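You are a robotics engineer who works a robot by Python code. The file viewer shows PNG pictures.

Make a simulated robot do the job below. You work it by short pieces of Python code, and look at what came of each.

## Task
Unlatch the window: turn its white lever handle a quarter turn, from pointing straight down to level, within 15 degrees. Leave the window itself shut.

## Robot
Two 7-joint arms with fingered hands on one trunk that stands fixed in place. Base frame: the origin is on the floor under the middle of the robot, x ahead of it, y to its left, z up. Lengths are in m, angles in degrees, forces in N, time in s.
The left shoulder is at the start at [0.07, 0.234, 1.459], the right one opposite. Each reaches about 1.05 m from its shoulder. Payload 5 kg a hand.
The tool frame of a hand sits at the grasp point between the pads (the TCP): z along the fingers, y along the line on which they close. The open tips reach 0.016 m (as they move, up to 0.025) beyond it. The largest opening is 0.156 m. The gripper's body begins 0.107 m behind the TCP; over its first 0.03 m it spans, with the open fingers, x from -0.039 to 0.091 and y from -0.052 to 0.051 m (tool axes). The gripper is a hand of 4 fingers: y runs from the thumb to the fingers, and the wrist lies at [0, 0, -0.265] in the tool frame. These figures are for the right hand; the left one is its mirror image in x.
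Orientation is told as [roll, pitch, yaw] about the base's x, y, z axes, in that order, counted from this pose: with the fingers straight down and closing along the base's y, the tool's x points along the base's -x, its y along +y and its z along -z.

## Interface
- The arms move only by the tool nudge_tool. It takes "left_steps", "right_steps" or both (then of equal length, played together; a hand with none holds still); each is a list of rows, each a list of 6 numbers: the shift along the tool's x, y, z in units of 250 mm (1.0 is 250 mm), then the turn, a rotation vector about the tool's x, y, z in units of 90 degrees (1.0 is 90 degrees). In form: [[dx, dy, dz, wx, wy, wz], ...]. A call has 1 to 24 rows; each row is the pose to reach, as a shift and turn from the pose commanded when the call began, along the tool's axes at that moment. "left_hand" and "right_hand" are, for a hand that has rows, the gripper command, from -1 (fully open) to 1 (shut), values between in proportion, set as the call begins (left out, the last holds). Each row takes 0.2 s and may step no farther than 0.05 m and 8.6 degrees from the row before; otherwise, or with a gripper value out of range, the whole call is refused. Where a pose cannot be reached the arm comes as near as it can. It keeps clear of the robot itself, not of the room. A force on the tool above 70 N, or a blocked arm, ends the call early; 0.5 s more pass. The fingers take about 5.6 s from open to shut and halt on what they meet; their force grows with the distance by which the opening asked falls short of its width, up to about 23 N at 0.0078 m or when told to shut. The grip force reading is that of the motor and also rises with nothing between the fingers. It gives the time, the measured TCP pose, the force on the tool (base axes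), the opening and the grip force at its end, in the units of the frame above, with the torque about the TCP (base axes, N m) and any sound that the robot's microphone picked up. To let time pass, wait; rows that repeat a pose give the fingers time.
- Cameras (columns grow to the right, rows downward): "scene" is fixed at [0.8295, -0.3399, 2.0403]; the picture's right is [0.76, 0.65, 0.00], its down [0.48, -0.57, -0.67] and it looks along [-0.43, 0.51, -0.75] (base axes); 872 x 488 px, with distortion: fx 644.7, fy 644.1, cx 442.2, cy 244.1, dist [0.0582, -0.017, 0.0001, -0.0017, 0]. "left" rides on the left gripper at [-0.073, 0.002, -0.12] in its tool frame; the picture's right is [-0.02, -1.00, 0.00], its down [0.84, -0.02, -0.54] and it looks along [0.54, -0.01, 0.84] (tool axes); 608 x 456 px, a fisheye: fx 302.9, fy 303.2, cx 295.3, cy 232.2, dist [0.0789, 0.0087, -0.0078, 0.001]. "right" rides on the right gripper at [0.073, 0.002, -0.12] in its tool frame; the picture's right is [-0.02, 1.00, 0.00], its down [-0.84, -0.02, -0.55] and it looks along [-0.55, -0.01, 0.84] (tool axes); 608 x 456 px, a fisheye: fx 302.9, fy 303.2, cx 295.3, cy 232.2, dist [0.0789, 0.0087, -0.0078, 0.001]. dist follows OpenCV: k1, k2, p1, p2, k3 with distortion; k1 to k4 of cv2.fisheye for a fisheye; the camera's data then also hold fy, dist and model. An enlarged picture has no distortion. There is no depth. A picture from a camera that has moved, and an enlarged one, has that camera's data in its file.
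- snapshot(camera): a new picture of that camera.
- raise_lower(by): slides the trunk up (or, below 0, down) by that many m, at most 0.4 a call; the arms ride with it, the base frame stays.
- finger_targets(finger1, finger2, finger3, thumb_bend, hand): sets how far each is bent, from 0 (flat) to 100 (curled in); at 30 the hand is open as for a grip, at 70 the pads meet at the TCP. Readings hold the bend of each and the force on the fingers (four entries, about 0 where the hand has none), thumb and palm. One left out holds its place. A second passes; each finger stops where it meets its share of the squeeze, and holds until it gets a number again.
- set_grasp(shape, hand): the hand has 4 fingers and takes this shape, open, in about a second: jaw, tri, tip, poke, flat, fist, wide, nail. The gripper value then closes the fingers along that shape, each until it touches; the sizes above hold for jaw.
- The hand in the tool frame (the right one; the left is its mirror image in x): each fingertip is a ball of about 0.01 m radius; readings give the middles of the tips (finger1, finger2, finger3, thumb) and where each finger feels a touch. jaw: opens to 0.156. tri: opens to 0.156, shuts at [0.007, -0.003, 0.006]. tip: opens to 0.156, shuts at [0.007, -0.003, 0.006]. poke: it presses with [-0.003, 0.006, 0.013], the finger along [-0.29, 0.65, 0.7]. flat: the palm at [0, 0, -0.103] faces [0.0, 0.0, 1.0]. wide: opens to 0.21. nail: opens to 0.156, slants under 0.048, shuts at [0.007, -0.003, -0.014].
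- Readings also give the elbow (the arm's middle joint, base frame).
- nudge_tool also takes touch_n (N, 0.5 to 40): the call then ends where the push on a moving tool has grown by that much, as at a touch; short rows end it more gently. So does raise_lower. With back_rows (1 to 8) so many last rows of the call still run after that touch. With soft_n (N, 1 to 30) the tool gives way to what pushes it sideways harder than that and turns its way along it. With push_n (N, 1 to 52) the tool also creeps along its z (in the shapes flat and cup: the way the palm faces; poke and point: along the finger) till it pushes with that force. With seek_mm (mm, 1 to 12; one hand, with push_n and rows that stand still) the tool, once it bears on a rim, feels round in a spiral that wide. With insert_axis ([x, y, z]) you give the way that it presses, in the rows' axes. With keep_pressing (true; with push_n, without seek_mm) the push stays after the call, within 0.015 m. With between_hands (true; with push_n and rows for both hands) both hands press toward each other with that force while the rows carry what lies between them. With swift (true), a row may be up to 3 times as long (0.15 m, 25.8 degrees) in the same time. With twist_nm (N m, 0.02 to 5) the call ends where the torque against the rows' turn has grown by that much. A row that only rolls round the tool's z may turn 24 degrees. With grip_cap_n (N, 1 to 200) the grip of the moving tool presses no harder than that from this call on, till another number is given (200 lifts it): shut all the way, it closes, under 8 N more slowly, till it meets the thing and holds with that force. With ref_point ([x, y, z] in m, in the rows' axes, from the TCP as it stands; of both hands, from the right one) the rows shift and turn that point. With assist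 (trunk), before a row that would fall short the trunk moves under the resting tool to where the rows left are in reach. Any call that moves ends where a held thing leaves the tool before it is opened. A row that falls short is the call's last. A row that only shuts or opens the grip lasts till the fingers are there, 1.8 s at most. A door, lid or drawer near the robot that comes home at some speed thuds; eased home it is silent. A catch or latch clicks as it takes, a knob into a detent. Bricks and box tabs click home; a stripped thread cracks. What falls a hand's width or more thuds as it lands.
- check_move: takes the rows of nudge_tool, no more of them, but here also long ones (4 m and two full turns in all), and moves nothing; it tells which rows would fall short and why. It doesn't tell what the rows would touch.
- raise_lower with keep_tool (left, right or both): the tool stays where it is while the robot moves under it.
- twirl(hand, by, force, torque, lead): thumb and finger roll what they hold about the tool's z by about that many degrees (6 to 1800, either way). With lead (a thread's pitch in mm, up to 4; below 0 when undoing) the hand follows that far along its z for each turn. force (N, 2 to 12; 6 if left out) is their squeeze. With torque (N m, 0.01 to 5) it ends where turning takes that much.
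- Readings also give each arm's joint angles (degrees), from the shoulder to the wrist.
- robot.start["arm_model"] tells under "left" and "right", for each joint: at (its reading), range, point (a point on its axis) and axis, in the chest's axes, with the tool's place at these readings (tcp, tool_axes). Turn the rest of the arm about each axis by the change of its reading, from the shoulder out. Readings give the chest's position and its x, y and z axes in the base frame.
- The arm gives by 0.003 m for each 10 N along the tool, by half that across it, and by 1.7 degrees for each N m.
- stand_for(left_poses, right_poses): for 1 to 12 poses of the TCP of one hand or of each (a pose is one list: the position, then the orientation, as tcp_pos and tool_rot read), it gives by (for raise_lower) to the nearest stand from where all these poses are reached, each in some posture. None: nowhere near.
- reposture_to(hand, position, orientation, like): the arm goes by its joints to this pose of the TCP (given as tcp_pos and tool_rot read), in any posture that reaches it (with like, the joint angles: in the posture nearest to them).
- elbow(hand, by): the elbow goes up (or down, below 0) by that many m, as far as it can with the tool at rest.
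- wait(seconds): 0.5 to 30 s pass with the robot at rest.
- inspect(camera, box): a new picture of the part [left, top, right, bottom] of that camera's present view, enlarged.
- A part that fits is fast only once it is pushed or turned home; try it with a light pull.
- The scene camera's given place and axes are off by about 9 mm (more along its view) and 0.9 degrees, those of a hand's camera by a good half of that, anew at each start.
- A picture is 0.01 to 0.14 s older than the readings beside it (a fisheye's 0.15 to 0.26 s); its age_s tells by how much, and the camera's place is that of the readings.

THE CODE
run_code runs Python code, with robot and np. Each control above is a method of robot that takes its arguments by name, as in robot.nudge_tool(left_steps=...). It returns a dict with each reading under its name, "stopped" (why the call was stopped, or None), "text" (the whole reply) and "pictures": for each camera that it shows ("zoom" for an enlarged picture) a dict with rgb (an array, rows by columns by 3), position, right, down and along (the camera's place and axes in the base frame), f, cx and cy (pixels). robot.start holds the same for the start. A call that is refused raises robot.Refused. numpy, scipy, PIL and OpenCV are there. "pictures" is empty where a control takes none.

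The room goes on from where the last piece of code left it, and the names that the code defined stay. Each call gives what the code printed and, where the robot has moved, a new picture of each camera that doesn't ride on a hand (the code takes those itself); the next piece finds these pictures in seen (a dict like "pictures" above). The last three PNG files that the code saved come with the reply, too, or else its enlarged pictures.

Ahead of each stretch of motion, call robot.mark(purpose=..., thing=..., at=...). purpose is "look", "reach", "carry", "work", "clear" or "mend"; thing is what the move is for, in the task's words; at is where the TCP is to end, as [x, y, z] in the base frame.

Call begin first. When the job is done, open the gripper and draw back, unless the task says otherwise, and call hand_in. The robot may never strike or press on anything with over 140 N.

Request:
begin()

```text
The code runs in /workdir/runs/start0.
clock: 0.0
left_tcp_pos: [0.3349, 0.1598, 1.5357]
left_tool_rot: [0.0, 0.1, 0.1]
left_wrist_force: [0.0, 0.5, -0.2]
left_torque: [0.0, -0.01, -0.02]
left_gripper_width: 0.1558
left_grip_force: 0.0
left_shape: jaw
left_bend: [30.0, 30.0, 30.0, 30.0]
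left_finger forces: [0.0, 0.0, 0.0, 0.0, 0.0, 0.1]
left_fingertips: [[-0.022, 0.0881, 0.0061], [0.0218, 0.0881, 0.0057], [0.0225, -0.0884, 0.0062], [-0.0214, -0.0878, 0.0062]]
left_joint angles: [5.2, 131.6, 36.3, 117.1, -33.6, 98.9, -45.5]
left_elbow: [0.0748, 0.4846, 1.7084]
right_tcp_pos: [0.4881, -0.2167, 1.6112]
right_tool_rot: [0.0, 0.1, 0.0]
right_wrist_force: [0.9, -0.5, -0.1]
right_torque: [-0.01, 0.01, -0.04]
right_gripper_width: 0.156
right_grip_force: 0.0
right_shape: jaw
right_bend: [30.0, 30.0, 30.0, 30.0]
right_finger forces: [0.1, 0.0, 0.0, 0.0, 0.0, 0.0]
right_fingertips: [[0.0226, 0.0875, 0.006], [-0.0223, 0.0869, 0.0061], [-0.0226, -0.0873, 0.0068], [0.0214, -0.0869, 0.0056]]
right_joint angles: [-7.5, 144.7, 31.3, 86.3, -35.0, 103.8, 113.4]
right_elbow: [0.1387, -0.4239, 1.7481]
trunk travel left (down, up): [-0.845, 0.095]
chest position: [0.0004, 0.0, 1.4587]
chest axes: [[1.0, 0.0002, -0.0001], [-0.0002, 1.0, 0.0], [0.0001, 0.0, 1.0]]
at 0 s; pictures: scene
```

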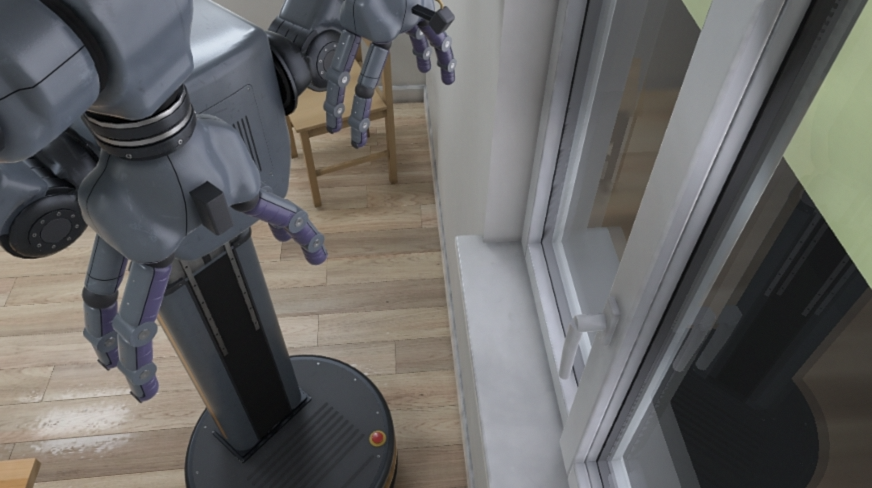

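```python
from PIL import Image
import json
print({k:v for k,v in robot.start.items() if k not in('pictures','text')})
p=robot.start['pictures']['scene']; print({k:v for k,v in p.items() if k!='rgb'})
z=robot.inspect(camera='scene',box=[520,280,680,420])
print(z['text'])
print({k:v for k,v in z['pictures']['zoom'].items() if k!='rgb'})
Z0=z['pictures']['zoom']
Image.fromarray(Z0['rgb']).save('z0.png')
L0=robot.snapshot(camera='left')['pictures']['left']; Image.fromarray(L0['rgb']).save('l0.png')
R0=robot.snapshot(camera='right')['pictures']['right']; Image.fromarray(R0['rgb']).save('r0.png')
for q in (L0,R0): print({k:v for k,v in q.items() if k!='rgb'})
```

```text
{'stopped': None, 'clock': 0.0, 'left_tcp_pos': [0.3349, 0.1598, 1.5357], 'left_tool_rot': [0.0, 0.1, 0.1], 'left_wrist_force': [0.0, 0.5, -0.2], 'left_torque': [0.0, -0.01, -0.02], 'left_gripper_width': 0.1558, 'left_grip_force': 0.0, 'left_shape': 'jaw', 'left_bend': [30.0, 30.0, 30.0, 30.0], 'left_finger forces': [0.0, 0.0, 0.0, 0.0, 0.0, 0.1], 'left_fingertips': [[-0.022, 0.0881, 0.0061], [0.0218, 0.0881, 0.0057], [0.0225, -0.0884, 0.0062], [-0.0214, -0.0878, 0.0062]], 'left_joint angles': [5.2, 131.6, 36.3, 117.1, -33.6, 98.9, -45.5], 'left_elbow': [0.0748, 0.4846, 1.7084], 'right_tcp_pos': [0.4881, -0.2167, 1.6112], 'right_tool_rot': [0.0, 0.1, 0.0], 'right_wrist_force': [0.9, -0.5, -0.1], 'right_torque': [-0.01, 0.01, -0.04], 'right_gripper_width': 0.156, 'right_grip_force': 0.0, 'right_shape': 'jaw', 'right_bend': [30.0, 30.0, 30.0, 30.0], 'right_finger forces': [0.1, 0.0, 0.0, 0.0, 0.0, 0.0], 'right_fingertips': [[0.0226, 0.0875, 0.006], [-0.0223, 0.0869, 0.0061], [-0.0226, -0.0873, 0.0068], [0.0214, -0.0869, 0.0056]], 'right_joint angles': [-7.5, 144.7, 31.3, 86.3, -35.0, 103.8, 113.4], 'right_elbow':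 [0.1387, -0.4239, 1.7481], 'trunk travel left (down, up)': [-0.845, 0.095], 'chest position': [0.0004, 0.0, 1.4587], 'chest axes': [[1.0, 0.0002, -0.0001], [-0.0002, 1.0, 0.0], [0.0001, 0.0, 1.0]], 'arm_model': {'left': {'at': [5.2, 131.55, 36.31, 117.14, -33.62, 98.92, -45.5], 'range': [[-66.0, 170.0], [-23.0, 147.0], [-147.0, 147.0], [2.0, 144.0], [-164.0, 164.0], [-115.0, 115.0], [-172.0, 172.0]], 'point': [[0.0698, 0.157, 0.0001], [0.0698, 0.2336, 0.0001], [0.0635, 0.3125, 0.0697], [0.0737, 0.4837, 0.2491], [0.1788, 0.4062, 0.2973], [0.3342, 0.1592, 0.3422], [0.3342, 0.1591, 0.2872]], 'axis': [[0.0, -1.0, 0.0], [0.9959, 0.0, 0.0907], [0.0602, -0.7483, -0.6606], [0.6444, 0.5345, -0.5468], [-0.7058, 0.691, -0.1564], [0.6996, 0.7146, 0.0001], [-0.001, 0.0008, 1.0]], 'slides': [False, False, False, False, False, False, False], 'tcp': [0.3345, 0.159, 0.0776], 'tool_axes': [[-1.0, -0.0018, -0.001], [-0.0018, 1.0, -0.0008], [0.001, -0.0008, -1.0]]}, 'right': {'at': [-7.52, 144.66, 31.29, 86.31, -35.02, 103.77, 113.37], 'range': [[-66.0, 170.0], [-23.0, 147.0], [-147.0, 147.0], [2.0, 144.0], [-164.0, 164.0], [-115.0, 115.0], [-172.0, 172.0]], 'point': [[0.0698, -0.157, 0.0001], [0.0698, -0.2336, 0.0001], [0.0811, -0.2946, 0.0853], [0.1365, -0.4229, 0.2904], [0.2586, -0.3906, 0.3486], [0.4879, -0.2176, 0.4169], [0.4879, -0.2175, 0.3619]], 'axis': [[0.0, -1.0, 0.0], [-0.9914, 0.0, 0.1308], [0.1067, -0.5784, 0.8087], [-0.4502, 0.6971, 0.558], [0.8916, 0.3856, 0.2376], [-0.3971, 0.9178, 0.0007], [-0.0007, 0.0004, -1.0]], 'slides': [False, False, False, False, False, False, False], 'tcp': [0.4877, -0.2175, 0.1523], 'tool_axes': [[-1.0, -0.0004, 0.0007], [-0.0004, 1.0, 0.0004], [-0.0007, 0.0004, -1.0]]}}}
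{'position': array([ 0.8295, -0.3399,  2.0403]), 'right': array([0.7641, 0.6451, 0.    ]), 'down': array([ 0.481 , -0.5698, -0.6664]), 'along': array([-0.4298,  0.5092, -0.7456]), 'f': 644.7, 'cx': 442.2, 'cy': 244.1, 'fy': 644.1, 'dist': array([ 0.0582, -0.017 ,  0.0001, -0.0017,  0.    ]), 'model': 'radial', 'age_s': 0.08}
3.49 times; it has an f, cx and cy of its own
{'position': array([ 0.8295, -0.3399,  2.0403]), 'right': array([0.7641, 0.6451, 0.    ]), 'down': array([ 0.481 , -0.5698, -0.6664]), 'along': array([-0.4298,  0.5092, -0.7456]), 'f': 2251.7, 'cx': -112.4, 'cy': -124.9, 'age_s': 0.08}
{'position': array([0.4076, 0.1619, 1.6569]), 'right': array([ 2.600e-02, -9.997e-01,  8.000e-04]), 'down': array([-0.8391, -0.0214,  0.5435]), 'along': array([-0.5433, -0.0149, -0.8394]), 'f': 302.9, 'cx': 295.3, 'cy': 232.2, 'fy': 303.2, 'dist': array([ 0.0789,  0.0087, -0.0078,  0.001 ]), 'model': 'fisheye', 'age_s': 0.179}
{'position': array([ 0.4154, -0.2145,  1.7319]), 'right': array([ 0.0241,  0.9997, -0.0013]), 'down': array([ 0.8382, -0.0195,  0.5449]), 'along': array([ 0.5448, -0.0142, -0.8385]), 'f': 302.9, 'cx': 295.3, 'cy': 232.2, 'fy': 303.2, 'dist': array([ 0.0789,  0.0087, -0.0078,  0.001 ]), 'model': 'fisheye', 'age_s': 0.191}
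at 0 s; pictures: z0.png, l0.png, r0.png
```

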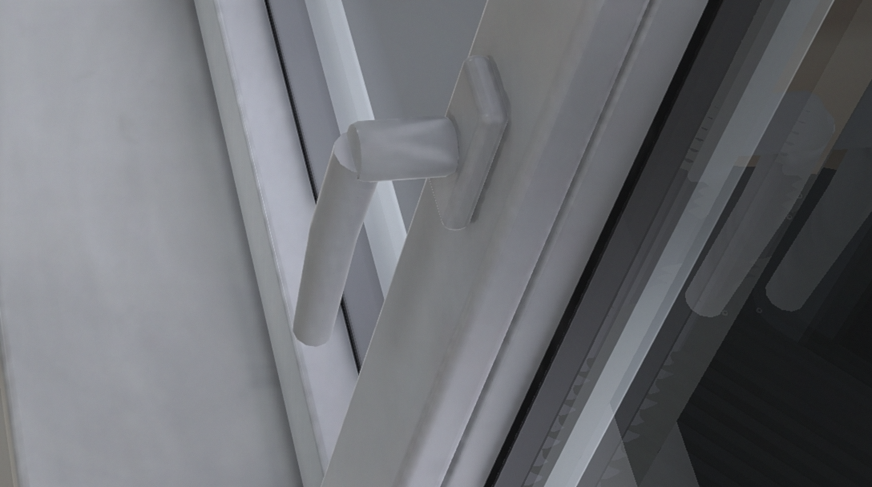

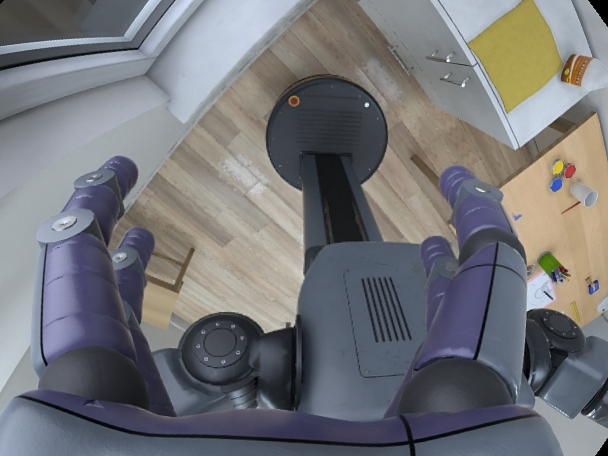

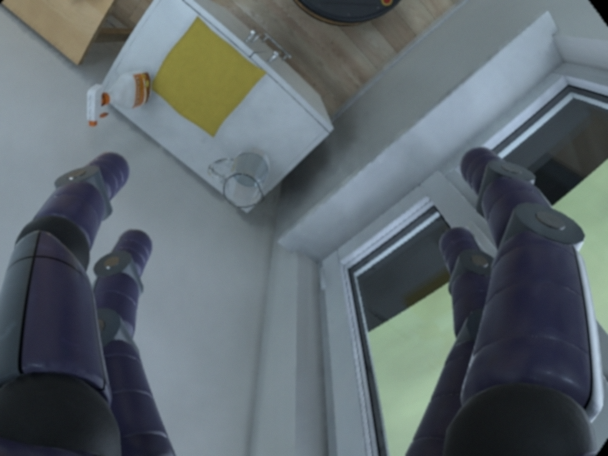

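```python
import cv2
S0=robot.start['pictures']['scene']
def ray(p,u,v):
    K=np.array([[p['f'],0,p['cx']],[0,p.get('fy',p['f']),p['cy']],[0,0,1.]])
    pt=np.array([[[u,v]]],float)
    if p.get('model')=='fisheye': n=cv2.fisheye.undistortPoints(pt,K,np.array(p['dist'],float))[0,0]
    elif p.get('model')=='radial': n=cv2.undistortPoints(pt,K,np.array(p['dist'],float))[0,0]
    else: n=np.array([(u-p['cx'])/p['f'],(v-p['cy'])/p['f']])
    d=n[0]*np.array(p['right'])+n[1]*np.array(p['down'])+np.array(p['along'])
    return np.array(p['position'],float),d/np.linalg.norm(d)
def proj(p,X):
    X=np.atleast_2d(np.array(X,float))-p['position']
    c=np.stack([X@p['right'],X@p['down'],X@p['along']],1)
    K=np.array([[p['f'],0,p['cx']],[0,p.get('fy',p['f']),p['cy']],[0,0,1.]])
    if p.get('model')=='fisheye':
        r=np.hypot(c[:,0],c[:,1]); th=np.arctan2(r,c[:,2]); k=p['dist']
        td=th*(1+k[0]*th**2+k[1]*th**4+k[2]*th**6+k[3]*th**8)
        return np.stack([K[0,0]*td*c[:,0]/r+K[0,2],K[1,1]*td*c[:,1]/r+K[1,2]],1)
    d=np.array(p['dist'],float) if p.get('model')=='radial' else np.zeros(5)
    return cv2.projectPoints(c,np.zeros(3),np.zeros(3),K,d)[0][:,0]
def tri(*rs):
    A=np.zeros((3,3));b=np.zeros(3)
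    for o,d in rs:
        M=np.eye(3)-np.outer(d,d);A+=M;b+=M@o
    X=np.linalg.solve(A,b)
    return X,[float(np.linalg.norm(np.cross(X-o,d))) for o,d in rs]
def atz(r,z):
    o,d=r;return o+d*(z-o[2])/d[2]
np.set_printoptions(precision=4,suppress=True)
def up(p,name,s=2,box=None):
    im=Image.fromarray(p['rgb'])
    if box: im=im.crop(box)
    im.resize((im.width*s,im.height*s),Image.LANCZOS).save(name)
up(S0,'s.png');up(L0,'l.png');up(R0,'r.png')
```

```text
at 0 s; pictures: s.png, l.png, r.png
```

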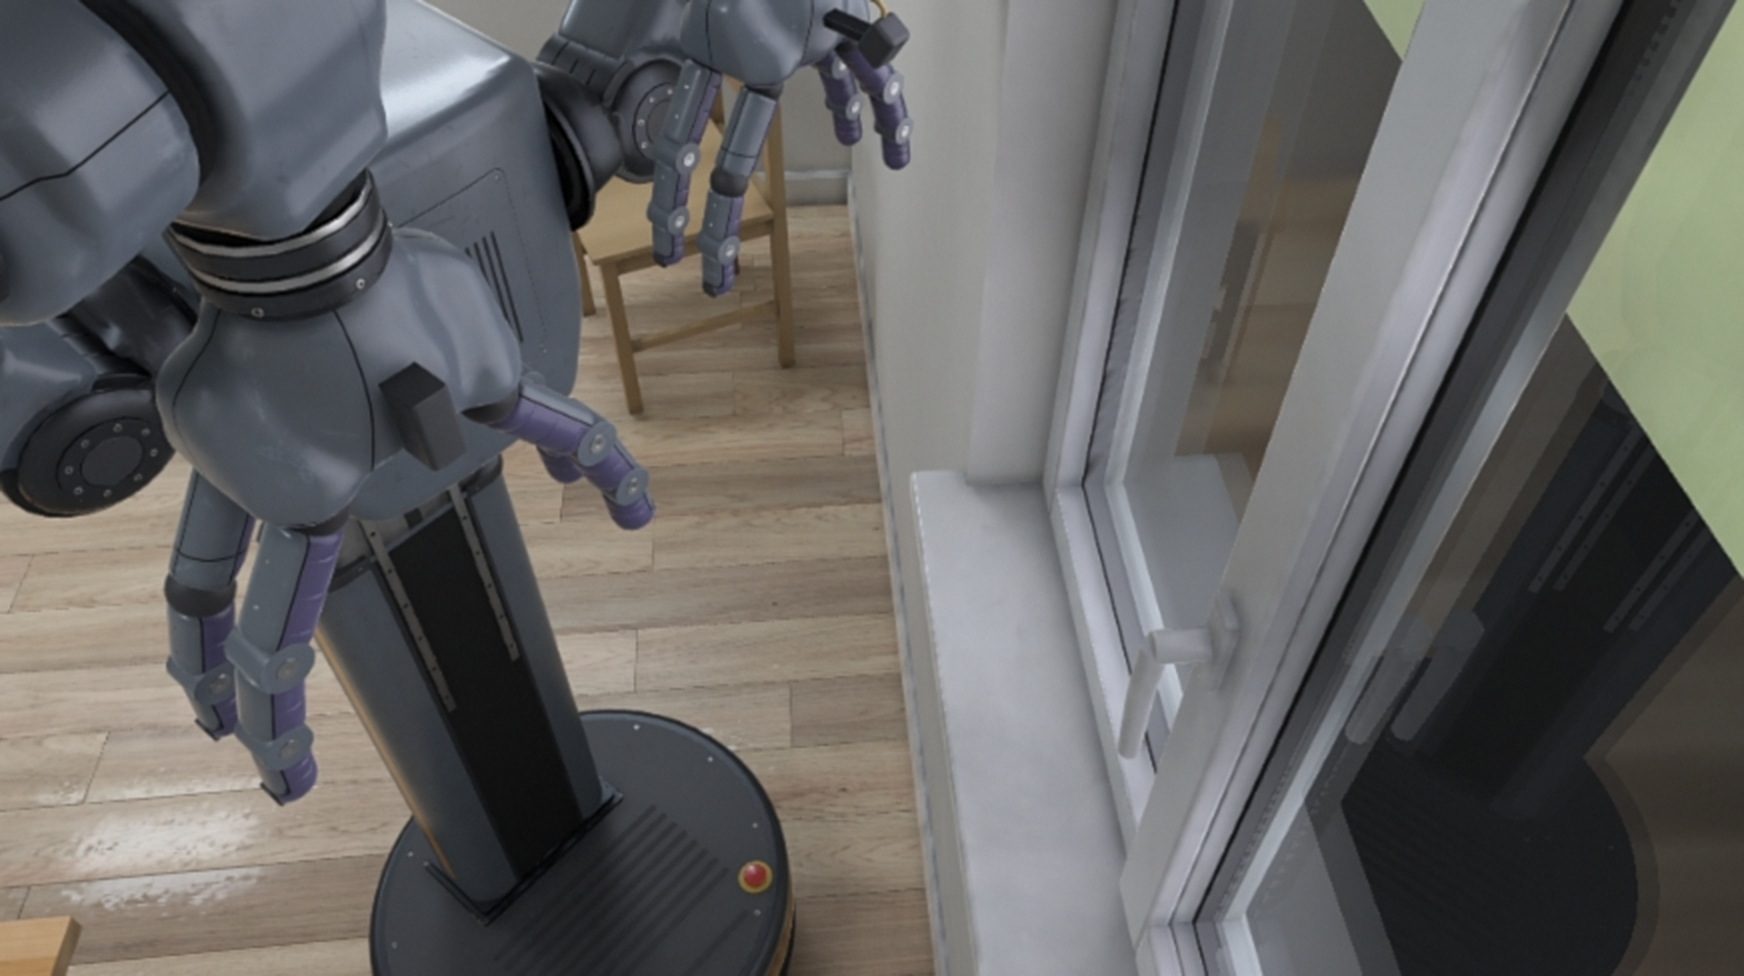

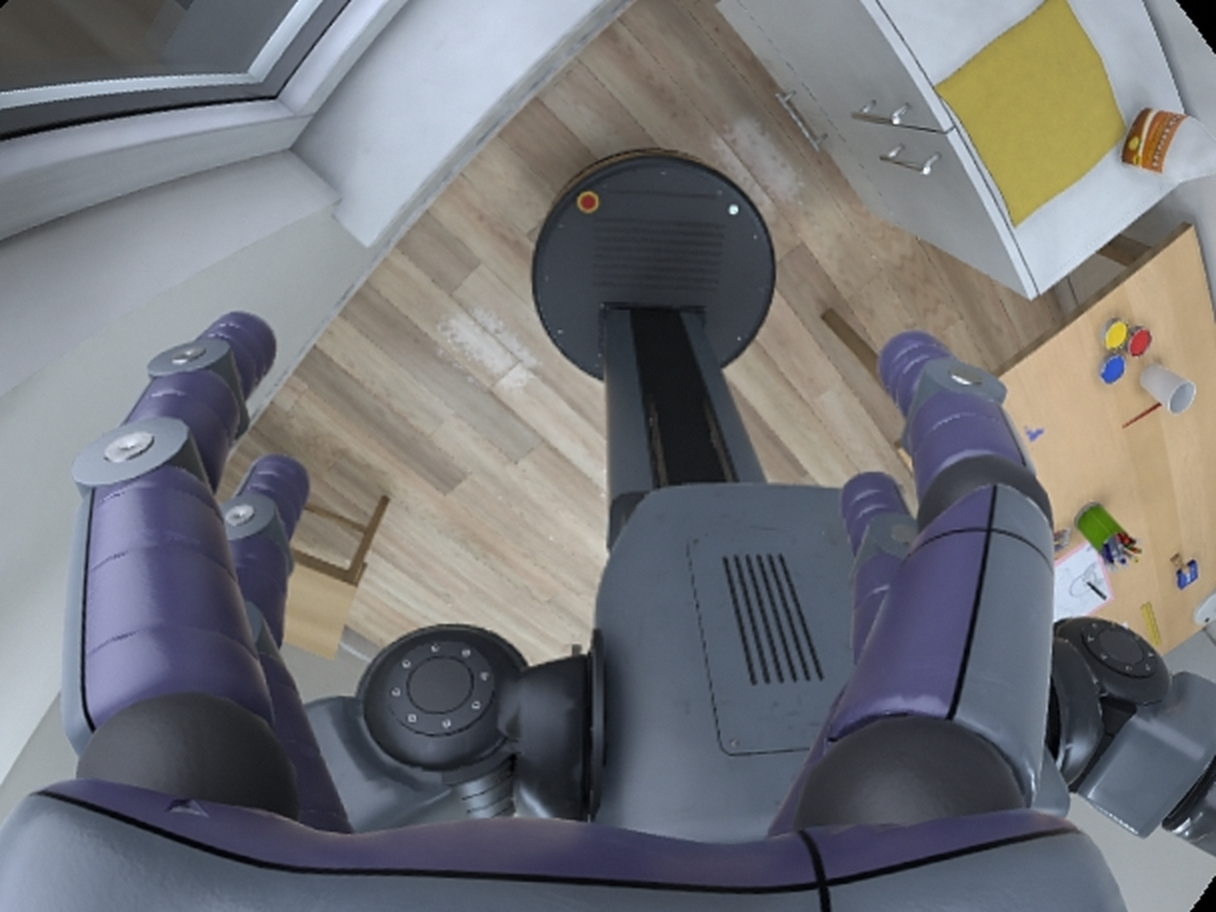

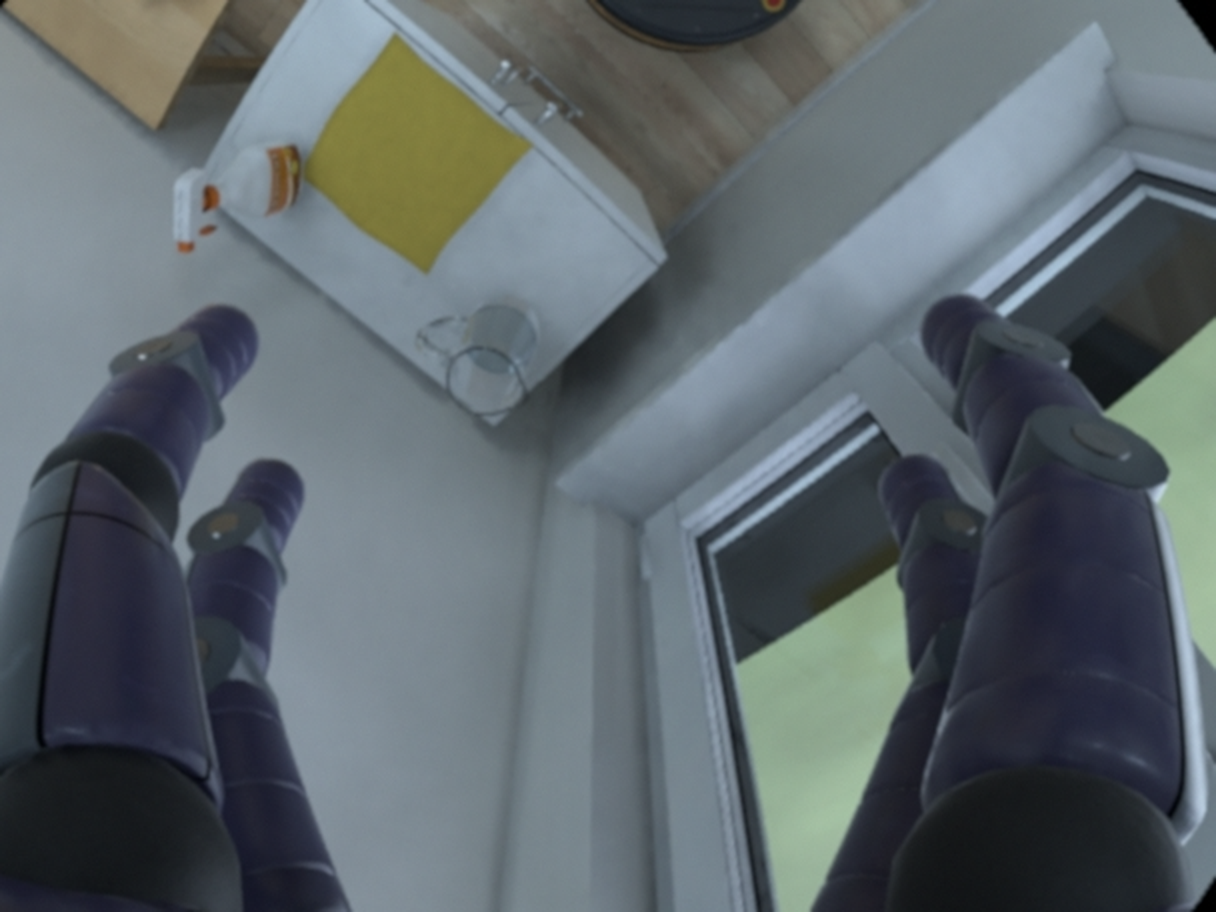

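```python
def r2(p,u,v): return ray(p,(u-0.5)/2,(v-0.5)/2)
print('sill corner',tri(r2(S0,912,473),r2(L0,368,247),r2(R0,1095,22)))
print('gasket L',tri(r2(S0,1085,485),r2(L0,277,98),r2(R0,1137,170)))
print('gasket sash',tri(r2(S0,1193,922),r2(R0,868,412)))
print('sash face inner corner',tri(r2(S0,1152,924),r2(R0,853,393)))
print('estop',tri(r2(S0,755,876),r2(L0,588,202),r2(R0,773,0)))
a=atz(r2(S0,852,230),0);b=atz(r2(S0,932,960),0);print(a,b,np.degrees(np.arctan2(*(b-a)[[1,0]])))
for zz in (0.9,):
    a=atz(r2(S0,912,473),zz);b=atz(r2(S0,978,970),zz);print(a,b,np.degrees(np.arctan2(*(b-a)[[1,0]])))
    a=atz(r2(R0,1095,22),zz);b=atz(r2(R0,555,485),zz);print(a,b,np.degrees(np.arctan2(*(b-a)[[1,0]])))
    a=atz(r2(R0,868,412),zz);b=atz(r2(R0,697,540),zz);print(a,b,np.degrees(np.arctan2(*(b-a)[[1,0]])))
    a=atz(r2(S0,1085,485),zz);b=atz(r2(S0,1154,768),zz);print(a,b,np.degrees(np.arctan2(*(b-a)[[1,0]])))
a=atz(r2(R0,925,0),0);b=atz(r2(R0,668,235),0);print(a,b,np.degrees(np.arctan2(*(b-a)[[1,0]])))
```

```text
sill corner (array([0.2606, 0.3883, 1.0332]), [0.006260325805138895, 0.011050990167096441, 0.0057725581650500905])
gasket L (array([0.4263, 0.4492, 1.0838]), [0.002636774273503221, 0.003341776493259748, 0.0039824437561644145])
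gasket sash (array([0.7456, 0.11  , 1.1188]), [0.00028151068074917264, 0.00028151068074915844])
sash face inner corner (array([0.7231, 0.0897, 1.1135]), [0.0015398060426391595, 0.0015398060426390606])
estop (array([0.1979, 0.1546, 0.3708]), [0.013056833107536536, 0.02002405698457614, 0.010139766577973993])
[-0.9891  1.6834  0.    ] [0.36   0.3332 0.    ] -45.023287338756376
[0.1807 0.4791 0.9   ] [0.6037 0.0557 0.9   ] -45.03234055691801
[0.224  0.5043 0.9   ] [ 0.9946 -0.29    0.9   ] -45.86709902650879
[0.8635 0.2262 0.9   ] [ 1.1217 -0.0415  0.9   ] -46.0447395261331
[0.3501 0.5968 0.9   ] [0.6153 0.3272 0.9   ] -45.46843993691788
[0.0727 0.6896 0.    ] [ 0.7715 -0.0078  0.    ] -44.941399313439454
at 0 s; pictures: none, as the robot has not moved
```

```python
n=np.array([1,1,0])/2**.5; t=np.array([1,-1,0])/2**.5; ez=np.array([0,0,1.])
def atn(r,d0):
    o,d=r;return o+d*(d0-o@n)/(d@n)
def W(X): return np.array([X@t,X@n,X[2]])
def B(a,b,c): return a*t+b*n+c*ez
print('cam',W(S0['position']),'Rtcp',W(np.array(robot.start['right_tcp_pos'])),'Ltcp',W(np.array(robot.start['left_tcp_pos'])))
for d0 in (0.55,0.56,0.57,0.58):
    P=atn(ray(Z0,452,147),d0-0.01)
    o,d=ray(Z0,350,150); Q=o+d*((P-o)@t)/(d@t)
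    o,d=ray(Z0,312,335); T=o+d*((P-o)@t)/(d@t)
    print(d0,W(P),W(Q),W(T))
z=robot.inspect(camera='scene',box=[530,295,675,385]);Z1=z['pictures']['zoom'];Image.fromarray(Z1['rgb']).save('z1.png')
z=robot.inspect(camera='right',box=[420,120,608,400]);Image.fromarray(z['pictures']['zoom']['rgb']).save('z2.png');Z2=z['pictures']['zoom']
z=robot.inspect(camera='scene',box=[500,370,700,488]);Z3=z['pictures']['zoom'];Image.fromarray(Z3['rgb']).save('z3.png')
```

```text
cam [0.8269 0.3462 2.0403] Rtcp [0.4984 0.1919 1.6112] Ltcp [0.1238 0.3498 1.5357]
0.55 [0.4675 0.54   1.5037] [0.4675 0.5098 1.5058] [0.4675 0.5135 1.402 ]
0.56 [0.449 0.55  1.476] [0.449  0.5182 1.4782] [0.449  0.5222 1.369 ]
0.57 [0.4305 0.56   1.4483] [0.4305 0.5267 1.4507] [0.4305 0.5308 1.3361]
0.58 [0.4119 0.57   1.4206] [0.4119 0.5351 1.4231] [0.4119 0.5394 1.3032]
at 0 s; pictures: z1.png, z2.png, z3.png
```

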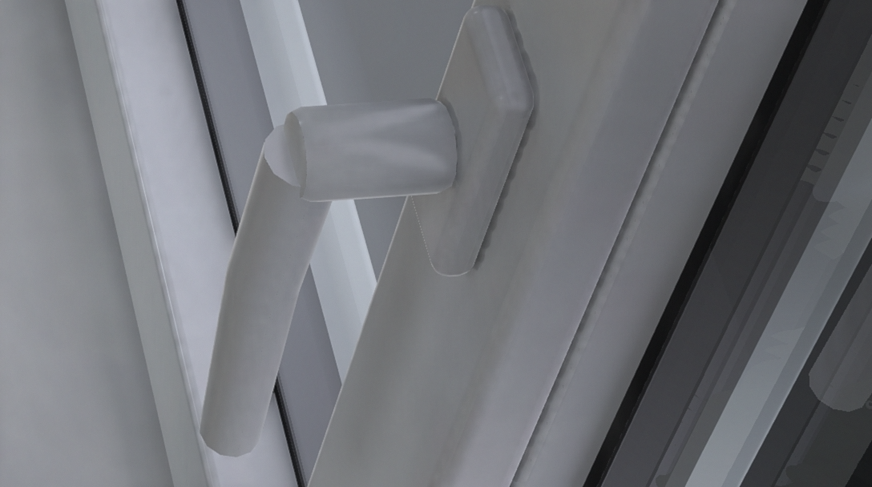

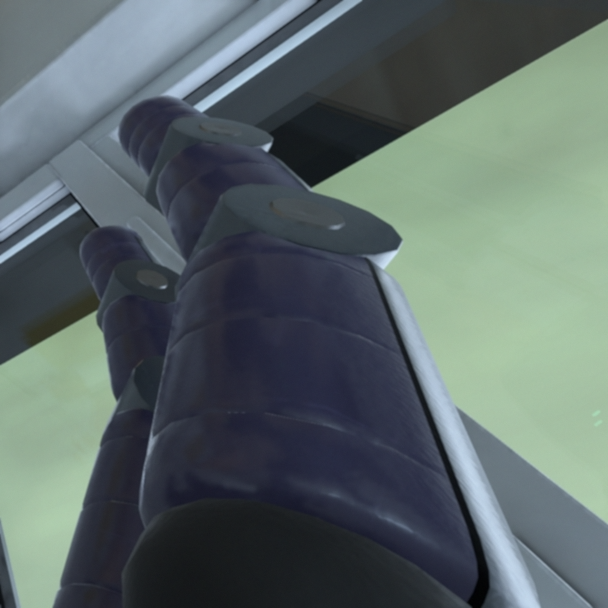

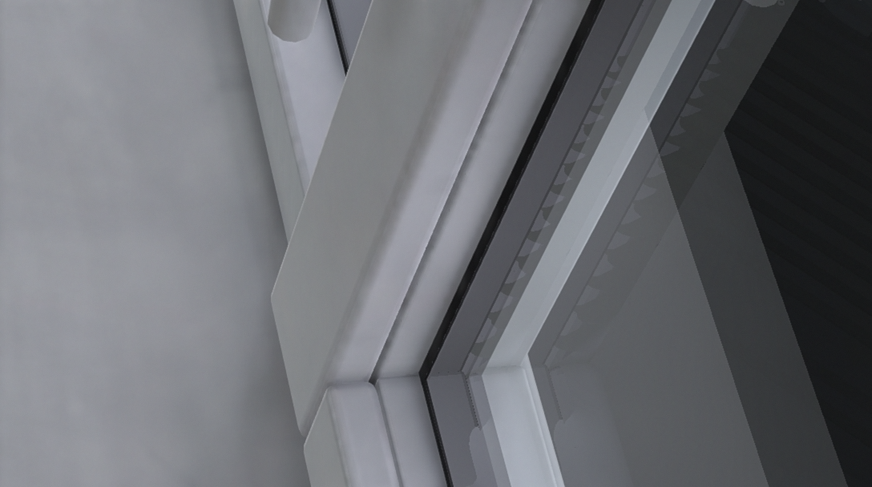

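```python
X,e=tri(ray(Z1,228,438),ray(Z2,136,224));print(X,W(X),e)
X,e=tri(ray(Z3,272,297),ray(Z2,79,140));print('sash outer corner',W(X),e)
X,e=tri(ray(Z3,328,388),ray(Z2,62,179));print('sash inner corner',W(X),e)
from scipy.spatial.transform import Rotation as Rot
R00=np.diag([-1.,1,-1])
def rpy2R(r): return Rot.from_euler('xyz',r,degrees=True).as_matrix()@R00
def R2rpy(R): return Rot.from_matrix(R@R00.T).as_euler('xyz',degrees=True)
print(rpy2R(robot.start['right_tool_rot']))
```

```text
[0.6757 0.0817 1.3228] [0.4201 0.5356 1.3228] [0.002637996275188859, 0.0026379962751888193]
sash outer corner [0.3881 0.5731 1.0591] [0.0021701852420631146, 0.0021701852420631927]
sash inner corner [0.4467 0.5745 1.1137] [0.003578633524530032, 0.0035786335245300226]
[[-1.      0.     -0.0017]
 [ 0.      1.      0.    ]
 [ 0.0017  0.     -1.    ]]
at 0 s; pictures: none, as the robot has not moved
```

```python
from scipy.spatial.transform import Slerp
def rows_for(p0,R0_,poses):
    return [list(map(float,np.r_[R0_.T@(p-p0)/0.25,Rot.from_matrix(R0_.T@R).as_rotvec(degrees=True)/90])) for p,R in poses]
def interp(p0,Ra,p1,Rb,N,ease=False):
    s=np.linspace(0,1,N+1)[1:]
    sl=Slerp([0,1],Rot.from_matrix([Ra,Rb]))
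    return [(p0+(p1-p0)*k,sl(k).as_matrix()) for k in s]
pc=np.array(robot.start['right_tcp_pos']);Rc=rpy2R(robot.start['right_tool_rot'])
Rdown=np.stack([-ez,np.cross(n,-ez),n],1); Rup=np.stack([ez,np.cross(n,ez),n],1)
piv=B(0.42,0.535,1.435)
for name,Rg in (('xdown',Rdown),('xup',Rup)):
    print(name,R2rpy(Rg),np.degrees(Rot.from_matrix(Rc.T@Rg).magnitude()))
    g=B(0.42,0.535,1.37)
    for sgn in (-1,1):
        poses=interp(pc,Rc,B(0.42,0.42,1.37),Rg,10)+[(g,Rg)]
        for a in (15,30,45,60,75,90):
            Q=Rot.from_rotvec(n*sgn*a,degrees=True).as_matrix()
            poses.append((piv+Q@(g-piv),Q@Rg))
        print(sgn,W(poses[-1][0]))
        r=robot.check_move(right_steps=rows_for(pc,Rc,poses));print(r)
```

```text
solution.py:74: UserWarning: Gimbal lock detected. Setting third angle to zero since it is not possible to uniquely determine all angles.
xdown [ 45. -90.   0.] 98.50735334864262
-1 [0.485 0.535 1.435]
{'stopped': None, 'text': 'right hand would fall short: row 10, 11, 12, 13, 14, 15, 16, 17 (row 10: joint 1, 5, 7 at its end (1 is at the shoulder); short by 0.026 m and 7.0 degrees; another posture of the arm reaches the last pose; with assist the robot looks for a place from which the rows are in reach)\nright fingertips at the last pose, as now bent (base frame): [[0.741, 0.024, 1.348], [0.71, 0.055, 1.348], [0.71, 0.055, 1.522], [0.741, 0.023, 1.522]]', 'right hand would fall short': 'row 10, 11, 12, 13, 14, 15, 16, 17 (row 10: joint 1, 5, 7 at its end (1 is at the shoulder); short by 0.026 m and 7.0 degrees; another posture of the arm reaches the last pose; with assist the robot looks for a place from which the rows are in reach)', 'right fingertips at the last pose, as now bent (base frame)': [[0.741, 0.024, 1.348], [0.71, 0.055, 1.348], [0.71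, 0.055, 1.522], [0.741, 0.023, 1.522]], 'pictures': {}}
1 [0.355 0.535 1.435]
{'stopped': None, 'text': 'right hand would fall short: row 10, 11, 12, 13, 14, 15, 16, 17 (row 10: joint 1, 5, 7 at its end (1 is at the shoulder); short by 0.026 m and 7.0 degrees; another posture of the arm reaches the last pose; with assist the robot looks for a place from which the rows are in reach)\nright fingertips at the last pose, as now bent (base frame): [[0.618, 0.146, 1.522], [0.649, 0.115, 1.522], [0.649, 0.115, 1.348], [0.618, 0.146, 1.348]]', 'right hand would fall short': 'row 10, 11, 12, 13, 14, 15, 16, 17 (row 10: joint 1, 5, 7 at its end (1 is at the shoulder); short by 0.026 m and 7.0 degrees; another posture of the arm reaches the last pose; with assist the robot looks for a place from which the rows are in reach)', 'right fingertips at the last pose, as now bent (base frame)': [[0.618, 0.146, 1.522], [0.649, 0.115, 1.522], [0.649, 0.115, 1.348], [0.618, 0.146, 1.348]], 'pictures': {}}
xup [135.  90.   0.] 148.57218802599374
-1 [0.485 0.535 1.435]
{'stopped': None, 'text': 'right hand would fall short: row 9, 10, 11, 12, 13, 14, 15, 16, 17 (row 9: joint 1 at its end (1 is at the shoulder); short by 0.018 m and 8.0 degrees; another posture of the arm reaches the last pose; with assist the robot looks for a place from which the rows are in reach)\nright fingertips at the last pose, as now bent (base frame): [[0.71, 0.055, 1.522], [0.741, 0.023, 1.522], [0.741, 0.024, 1.348], [0.71, 0.055, 1.348]]', 'right hand would fall short': 'row 9, 10, 11, 12, 13, 14, 15, 16, 17 (row 9: joint 1 at its end (1 is at the shoulder); short by 0.018 m and 8.0 degrees; another posture of the arm reaches the last pose; with assist the robot looks for a place from which the rows are in reach)',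 'right fingertips at the last pose, as now bent (base frame)': [[0.71, 0.055, 1.522], [0.741, 0.023, 1.522], [0.741, 0.024, 1.348], [0.71, 0.055, 1.348]], 'pictures': {}}
1 [0.355 0.535 1.435]
{'stopped': None, 'text': 'right hand would fall short: row 9, 10, 11, 12, 13, 14, 15, 16, 17 (row 9: joint 1 at its end (1 is at the shoulder); short by 0.018 m and 8.0 degrees; another posture of the arm reaches the last pose; with assist the robot looks for a place from which the rows are in reach)\nright fingertips at the last pose, as now bent (base frame): [[0.649, 0.115, 1.348], [0.618, 0.146, 1.348], [0.618, 0.146, 1.522], [0.649, 0.115, 1.522]]', 'right hand would fall short': 'row 9, 10, 11, 12, 13, 14, 15, 16, 17 (row 9: joint 1 at its end (1 is at the shoulder); short by 0.018 m and 8.0 degrees; another posture of the arm reaches the last pose; with assist the robot looks for a place from which the rows are in reach)', 'right fingertips at the last pose, as now bent (base frame)': [[0.649, 0.115, 1.348], [0.618, 0.146, 1.348], [0.618, 0.146, 1.522], [0.649, 0.115, 1.522]], 'pictures': {}}
at 0 s; pictures: scene
```

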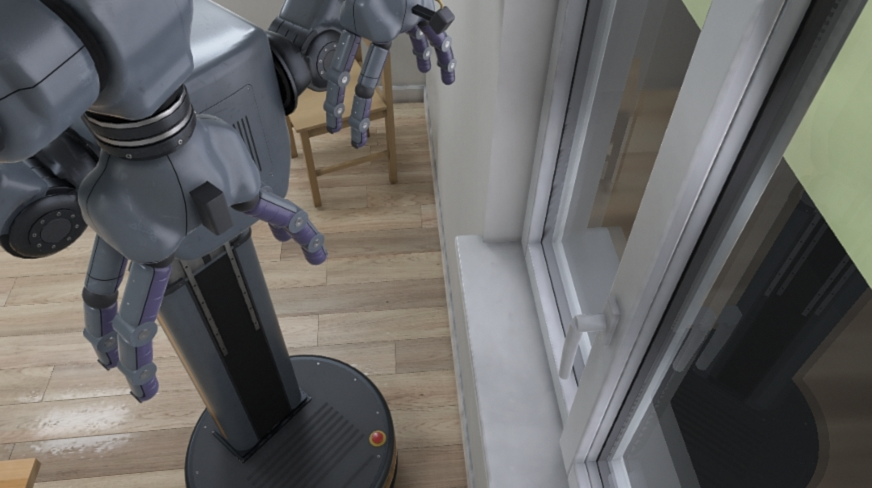

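```python
import warnings; warnings.filterwarnings('ignore')
from scipy.optimize import least_squares
AM=robot.start['arm_model']; chest=np.array(robot.start['chest position'])
def fk(h,q,dz=0):
    m=AM[h];R=np.eye(3);T=np.zeros(3);pts=[]
    for i in range(7):
        a=np.array(m['axis'][i]);a=a/np.linalg.norm(a);p=np.array(m['point'][i])
        pts.append(R@p+T)
        Q=Rot.from_rotvec(a*np.radians(q[i]-m['at'][i])).as_matrix()
        T=T+R@(p-Q@p);R=R@Q
    c=chest+[0,0,dz]
    return R@np.array(m['tcp'])+T+c,R@np.array(m['tool_axes']).T,np.array(pts)+c
def ik(h,p,R,q0,dz=0,w=1e-4):
    rg=np.array(AM[h]['range'])
    def f(q):
        P,Q,_=fk(h,q,dz)
        return np.r_[P-p,0.3*Rot.from_matrix(Q@R.T).as_rotvec(),w*np.radians(q-q0)]
    s=least_squares(f,np.clip(q0,rg[:,0]+1.01,rg[:,1]-1.01),bounds=(rg[:,0]+1,rg[:,1]-1))
    return s.x,np.linalg.norm(s.fun[:6])
qr=np.array(robot.start['right_joint angles']);ql=np.array(robot.start['left_joint angles'])
print(fk('right',qr))
rng=np.random.default_rng(0)
for h,q0 in (('right',qr),('left',ql)):
  for name,Rg in (('xdown',Rdown),('xup',Rup)):
    rg=np.array(AM[h]['range']);sol=[]
    for k in range(25):
        q,e=ik(h,B(0.42,0.535,1.37),Rg,q0 if k==0 else rng.uniform(rg[:,0],rg[:,1]),w=1e-3)
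        if e<1e-3: sol.append(q)
    sol.sort(key=lambda q:np.linalg.norm(q-q0))
    print(h,name)
    for q in sol[:12]: print(np.round(q),np.round(np.linalg.norm(q-q0)),fk(h,q)[2][3])
```

```text
(array([ 0.4879, -0.2173,  1.6113]), array([[-1.    , -0.0001, -0.0007],
       [-0.0001,  1.    , -0.0001],
       [ 0.0007, -0.0001, -1.    ]]), array([[ 0.0702, -0.157 ,  1.4588],
       [ 0.0702, -0.2336,  1.4588],
       [ 0.0815, -0.2945,  1.544 ],
       [ 0.1368, -0.4227,  1.7493],
       [ 0.2589, -0.3903,  1.8075],
       [ 0.4881, -0.2173,  1.8759],
       [ 0.4881, -0.2172,  1.8209]]))
right xdown
[-56. 144.  36. 113. -52. -40.  74.] 160.0 [ 0.3299 -0.4233  1.6041]
[-54. 146.  34. 113. -52. -41.  76.] 160.0 [ 0.3296 -0.4152  1.6146]
[-62. 139.  43. 113. -52. -36.  68.] 161.0 [ 0.3295 -0.4453  1.5705]
[  29.   33.  -33.  114. -132.   26.   89.] 186.0 [ 0.2415 -0.4112  1.2065]
[  21.   22.  -24.  113. -128.   32.   74.] 187.0 [ 0.2143 -0.3538  1.1599]
[  17.   16.  -20.  113. -128.   36.   66.] 190.0 [ 0.1991 -0.3172  1.1411]
[  41.   43.  -44.  115. -141.   21.  111.] 193.0 [ 0.2667 -0.4544  1.266 ]
[ 55.  49. -74. 117. -26. -20.   1.] 231.0 [ 0.2836 -0.4768  1.3178]
[ 32.  37. -52. 122.   2. -24. -45.] 253.0 [ 0.2445 -0.4255  1.2192]
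[ 126.   34. -146.  113.  -52.  -41.   76.] 292.0 [ 0.3297 -0.4151  1.6147]
[ 12.   8. -30. 125.  26. -42. -96.] 305.0 [ 0.173  -0.2657  1.1227]
[   8.   -4.  -25.  126.   27.  -48. -109.] 322.0 [ 0.1499 -0.1945  1.1172]
right xup
[ 49.  47. -69. 118. -20. -20. 171.] 207.0 [ 0.2761 -0.4693  1.2957]
[ 49.  47. -69. 118. -20. -20. 171.] 207.0 [ 0.2761 -0.4693  1.2958]
[-52. 146.  47. 126. 154.  43.  52.] 217.0 [ 0.3245 -0.4102  1.6283]
[-53. 145.  48. 125. 154.  42.  50.] 218.0 [ 0.3248 -0.4147  1.623 ]
[-54. 145.  48. 125. 154.  42.  50.] 218.0 [ 0.3249 -0.4171  1.6201]
[ 12.   6. -29. 126.  26. -42.  82.] 225.0 [ 0.1698 -0.2566  1.121 ]
[  60.   50.  -62.  118. -161.   20.  -36.] 262.0 [ 0.2917 -0.4848  1.3474]
[  61.   50.  -63.  118. -162.   20.  -35.] 262.0 [ 0.2924 -0.4854  1.3503]
[  62.   51.  -64.  118. -163.   20.  -33.] 262.0 [ 0.2935 -0.4863  1.3546]
[ -54.  146.   34.  113.  -52.  -41. -104.] 268.0 [ 0.3297 -0.4151  1.6146]
[  35.   39.  -39.  114. -137.   23.  -79.] 269.0 [ 0.2569 -0.4389  1.2407]
[  21.   23.  -24.  113. -128.   32. -106.] 286.0 [ 0.2153 -0.3563  1.1614]
left xdown
[ 12. -22. -33. 112.  87.  77. -45.] 209.0 [0.1649 0.0863 1.1524]
[ 12. -22. -33. 112.  87.  77. -45.] 209.0 [0.1647 0.086  1.1525]
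[ 12. -22. -33. 112.  87.  77. -45.] 209.0 [0.1643 0.0855 1.1526]
[ 12. -22. -33. 112.  87.  77. -45.] 209.0 [0.1643 0.0854 1.1526]
[ 12. -22. -33. 112.  87.  77. -45.] 209.0 [0.1642 0.0854 1.1526]
[ 45.  10. -55. 110. 124. 114. -35.] 223.0 [0.3296 0.2697 1.2222]
[ 45.  10. -55. 110. 124. 114. -35.] 223.0 [0.3309 0.2709 1.2238]
[ 121.    2. -124.   94. -131.  114.   34.] 270.0 [0.3808 0.2167 1.6256]
[ 123.    0. -126.   94. -128.  113.   35.] 271.0 [0.3762 0.2089 1.633 ]
[ 141.  -22. -146.   92.  -99.   90.   45.] 297.0 [0.2913 0.0875 1.692 ]
[ 14. -22. -32.  92. -96. -78. 154.] 322.0 [0.1761 0.086  1.1562]
[ 16. -19. -34.  92. -92. -81. 154.] 322.0 [0.1883 0.1017 1.1535]
left xup
[ 14. -22. -32.  92. -96. -78. -26.] 254.0 [0.1761 0.086  1.1562]
[ 14. -22. -32.  92. -95. -78. -26.] 254.0 [0.177  0.0872 1.156 ]
[ 18. -17. -35.  92. -90. -83. -26.] 254.0 [0.1961 0.1116 1.1525]
[ 28.  -5. -46.  92. -74. -96. -24.] 258.0 [0.2552 0.1819 1.1627]
[ 29.  -3. -48.  92. -72. -98. -24.] 259.0 [0.2614 0.1889 1.1655]
[  46.   10.  -66.   94.  -49. -114.  -15.] 272.0 [0.334  0.2637 1.2263]
[  46.   10.  -66.   94.  -49. -114.  -15.] 272.0 [0.334  0.2637 1.2263]
[  46.   10.  -66.   94.  -49. -114.  -15.] 272.0 [0.334  0.2638 1.2263]
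[  46.   10.  -66.   94.  -49. -114.  -15.] 272.0 [0.334  0.2637 1.2263]
[  46.   10.  -66.   94.  -49. -114.  -15.] 272.0 [0.334  0.2637 1.2263]
[ 12. -22. -33. 112.  87.  77. 135.] 276.0 [0.1642 0.0854 1.1526]
[ 27.  -4. -42. 111. 104.  96. 137.] 278.0 [0.2486 0.1878 1.1577]
at 0 s; pictures: none, as the robot has not moved
```

```python
pre=B(0.42,0.42,1.37);g=B(0.42,0.535,1.37)
for dz in (0,-0.1,-0.2,-0.25,-0.3):
    q=qr.copy();print('dz',dz)
    poses=interp(pc+[0,0,dz],Rc,pre,Rdown,10)+[(g,Rdown)]
    for a in (30,60,90):
        Q=Rot.from_rotvec(-n*a,degrees=True).as_matrix()
        poses.append((piv+Q@(g-piv),Q@Rdown))
    for i,(p,R) in enumerate(poses):
        q,e=ik('right',p,R,q,dz,w=1e-3)
        if i in(4,9,10,13): print(' ',i,np.round(q),round(e,4),fk('right',q,dz)[2][3])
for Rg,like in ((Rdown,[29,33,-33,114,-132,26,89]),(Rdown,[55,49,-74,117,-26,-20,1]),(Rdown,[32,37,-52,122,2,-24,-45]),(Rup,[12,6,-29,126,26,-42,82]),(Rup,[32,37,-52,122,2,-24,135])):
    q1,e=ik('right',pre,Rg,np.array(like,float),w=1e-3);print(np.round(q1),e)
    for s in np.linspace(0,1,6):
        P,R,pts=fk('right',qr+(q1-qr)*s);print('  ',W(P),W(pts[5]),W(pts[3]))
print(robot.stand_for(right_poses=[list(pre)+[45,-90,0],list(g)+[45,-90,0]]))
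```

```text
dz 0
  4 [ -2. 120.  29. 124. -62.  48. 119.] 0.0 [ 0.104  -0.5296  1.648 ]
  9 [ -65.  108.   68.  136. -163.   16.  171.] 0.0386 [ 0.1975 -0.5595  1.5048]
  10 [ -65.  130.   70.  118. -156.   17.  171.] 0.0611 [ 0.301  -0.483   1.5541]
  13 [ -65.  127.   72.  114. -163.   13.   88.] 0.0238 [ 0.2896 -0.4946  1.55  ]
dz -0.1
  4 [ -1. 122.  33. 120. -56.  52. 117.] 0.0 [ 0.1009 -0.5218  1.5602]
  9 [ -65.  108.   78.  136. -158.   19.  171.] 0.0012 [ 0.1983 -0.5583  1.4109]
  10 [ -65.  129.   78.  118. -154.   20.  171.] 0.0216 [ 0.2961 -0.4865  1.4565]
  13 [ -52.  130.   68.  113. -163.   12.   97.] 0.0 [ 0.2738 -0.4847  1.5004]
dz -0.2
  4 [ -1. 125.  36. 114. -51.  57. 114.] 0.0 [ 0.0993 -0.5112  1.4748]
  9 [ -37.  113.   62.  129. -131.   14.  158.] 0.0 [ 0.1802 -0.5468  1.3786]
  10 [ -55.  131.   77.  115. -144.   19.  170.] 0.0 [ 0.2832 -0.4784  1.3975]
  13 [ -30.  139.   53.  108. -163.    6.  116.] 0.0 [ 0.2275 -0.4438  1.4946]
dz -0.25
  4 [ -1. 126.  38. 111. -49.  59. 113.] 0.0 [ 0.099  -0.5049  1.4327]
  9 [ -6. 130.  25. 124. -66. -10. 108.] 0.0 [ 0.1232 -0.4949  1.44  ]
  10 [-24. 146.  36. 110. -52. -16.  99.] 0.0 [ 0.2152 -0.4142  1.4751]
  13 [ -21.  146.   43.   98. -119.   -6.   80.] 0.0 [ 0.2019 -0.4116  1.4836]
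dz -0.3
  4 [ -1. 128.  39. 108. -46.  61. 111.] 0.0 [ 0.0991 -0.4979  1.3908]
  9 [-12. 123.  38. 120. -68.   1. 108.] 0.0 [ 0.1385 -0.5156  1.3597]
  10 [-22. 145.  41. 105. -60.  -9. 109.] 0.0 [ 0.2064 -0.4183  1.4269]
  13 [ -19.  146.   48.  100. -163.   -2.  126.] 0.0081 [ 0.1907 -0.4099  1.4398]
[  13.   52.  -21.  130. -124.   19.   92.] 3.876582948139718e-06
   [0.4986 0.1913 1.6113] [0.4988 0.1915 1.8759] [ 0.3956 -0.2021  1.7493]
   [0.6338 0.1538 1.5114] [0.6009 0.1017 1.7687] [ 0.4411 -0.2805  1.6737]
   [0.699  0.1571 1.391 ] [0.6412 0.0557 1.6285] [ 0.472  -0.3292  1.5718]
   [0.6817 0.2247 1.2962] [0.6164 0.0615 1.494 ] [ 0.4868 -0.3405  1.4569]
   [0.5825 0.335  1.2796] [0.5361 0.1047 1.4013] [ 0.4843 -0.3123  1.3439]
   [0.42 0.42 1.37] [0.42   0.1554 1.37  ] [ 0.464  -0.249   1.2475]
[ 38.  68. -61. 132. -39. -15.  12.] 1.0054718779594855e-05
   [0.4986 0.1913 1.6113] [0.4988 0.1915 1.8759] [ 0.3956 -0.2021  1.7493]
   [0.6029 0.1845 1.538 ] [0.6102 0.0841 1.7827] [ 0.4222 -0.2863  1.6877]
   [0.6523 0.2092 1.4526] [0.6601 0.0276 1.645 ] [ 0.4476 -0.3391  1.6016]
   [0.6343 0.2746 1.3831] [0.64   0.0401 1.5056] [ 0.4729 -0.3518  1.5049]
   [0.5513 0.3583 1.3548] [0.5536 0.0991 1.4079] [ 0.4967 -0.323   1.4135]
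   [0.42 0.42 1.37] [0.4199 0.1554 1.37  ] [ 0.5154 -0.2587  1.3417]
[ 13.  54. -39. 138.  -0. -20. -41.] 3.959383592058841e-06
   [0.4986 0.1913 1.6113] [0.4988 0.1915 1.8759] [ 0.3956 -0.2021  1.7493]
   [0.5583 0.2175 1.5382] [0.613  0.0992 1.7685] [ 0.4416 -0.2799  1.6735]
   [0.5836 0.2621 1.4809] [0.6595 0.052  1.6228] [ 0.4725 -0.3288  1.5714]
   [0.5792 0.3149 1.4356] [0.6333 0.0602 1.4827] [ 0.4865 -0.3409  1.4562]
   [0.5315 0.3712 1.3948] [0.545  0.1069 1.391 ] [ 0.4825 -0.3143  1.3429]
   [0.42 0.42 1.37] [0.4198 0.1554 1.3701] [ 0.4604 -0.2534  1.2461]
[ -2.  22. -22. 143.  32. -40.  86.] 1.582250333227329e-05
   [0.4986 0.1913 1.6113] [0.4988 0.1915 1.8759] [ 0.3956 -0.2021  1.7493]
   [0.5402 0.2409 1.5597] [0.6306 0.0859 1.7542] [ 0.4616 -0.2898  1.6412]
   [0.5889 0.2817 1.5449] [0.6779 0.036  1.5863] [ 0.4871 -0.3369  1.4966]
   [0.6377 0.3086 1.4909] [0.6394 0.05   1.435 ] [ 0.4677 -0.3331  1.3436]
   [0.5963 0.3603 1.3948] [0.5393 0.1049 1.3554] [ 0.4071 -0.2793  1.2123]
   [0.42 0.42 1.37] [0.42   0.1554 1.37  ] [ 0.3159 -0.1871  1.1283]
[ 13.  54. -39. 138.  -0. -20. 139.] 3.9607897717393044e-06
   [0.4986 0.1913 1.6113] [0.4988 0.1915 1.8759] [ 0.3956 -0.2021  1.7493]
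   [0.5582 0.2175 1.5382] [0.613  0.0992 1.7685] [ 0.4416 -0.2799  1.6735]
   [0.5836 0.262  1.481 ] [0.6596 0.052  1.6228] [ 0.4725 -0.3288  1.5715]
   [0.5791 0.3148 1.4357] [0.6333 0.0602 1.4827] [ 0.4865 -0.3409  1.4562]
   [0.5314 0.3711 1.3949] [0.5451 0.1069 1.391 ] [ 0.4825 -0.3143  1.3429]
   [0.42 0.42 1.37] [0.42   0.1554 1.3699] [ 0.4603 -0.2535  1.2461]
{'stopped': None, 'text': 'by: 0.0', 'by': 0.0, 'pictures': {}}
at 0 s; pictures: scene
```

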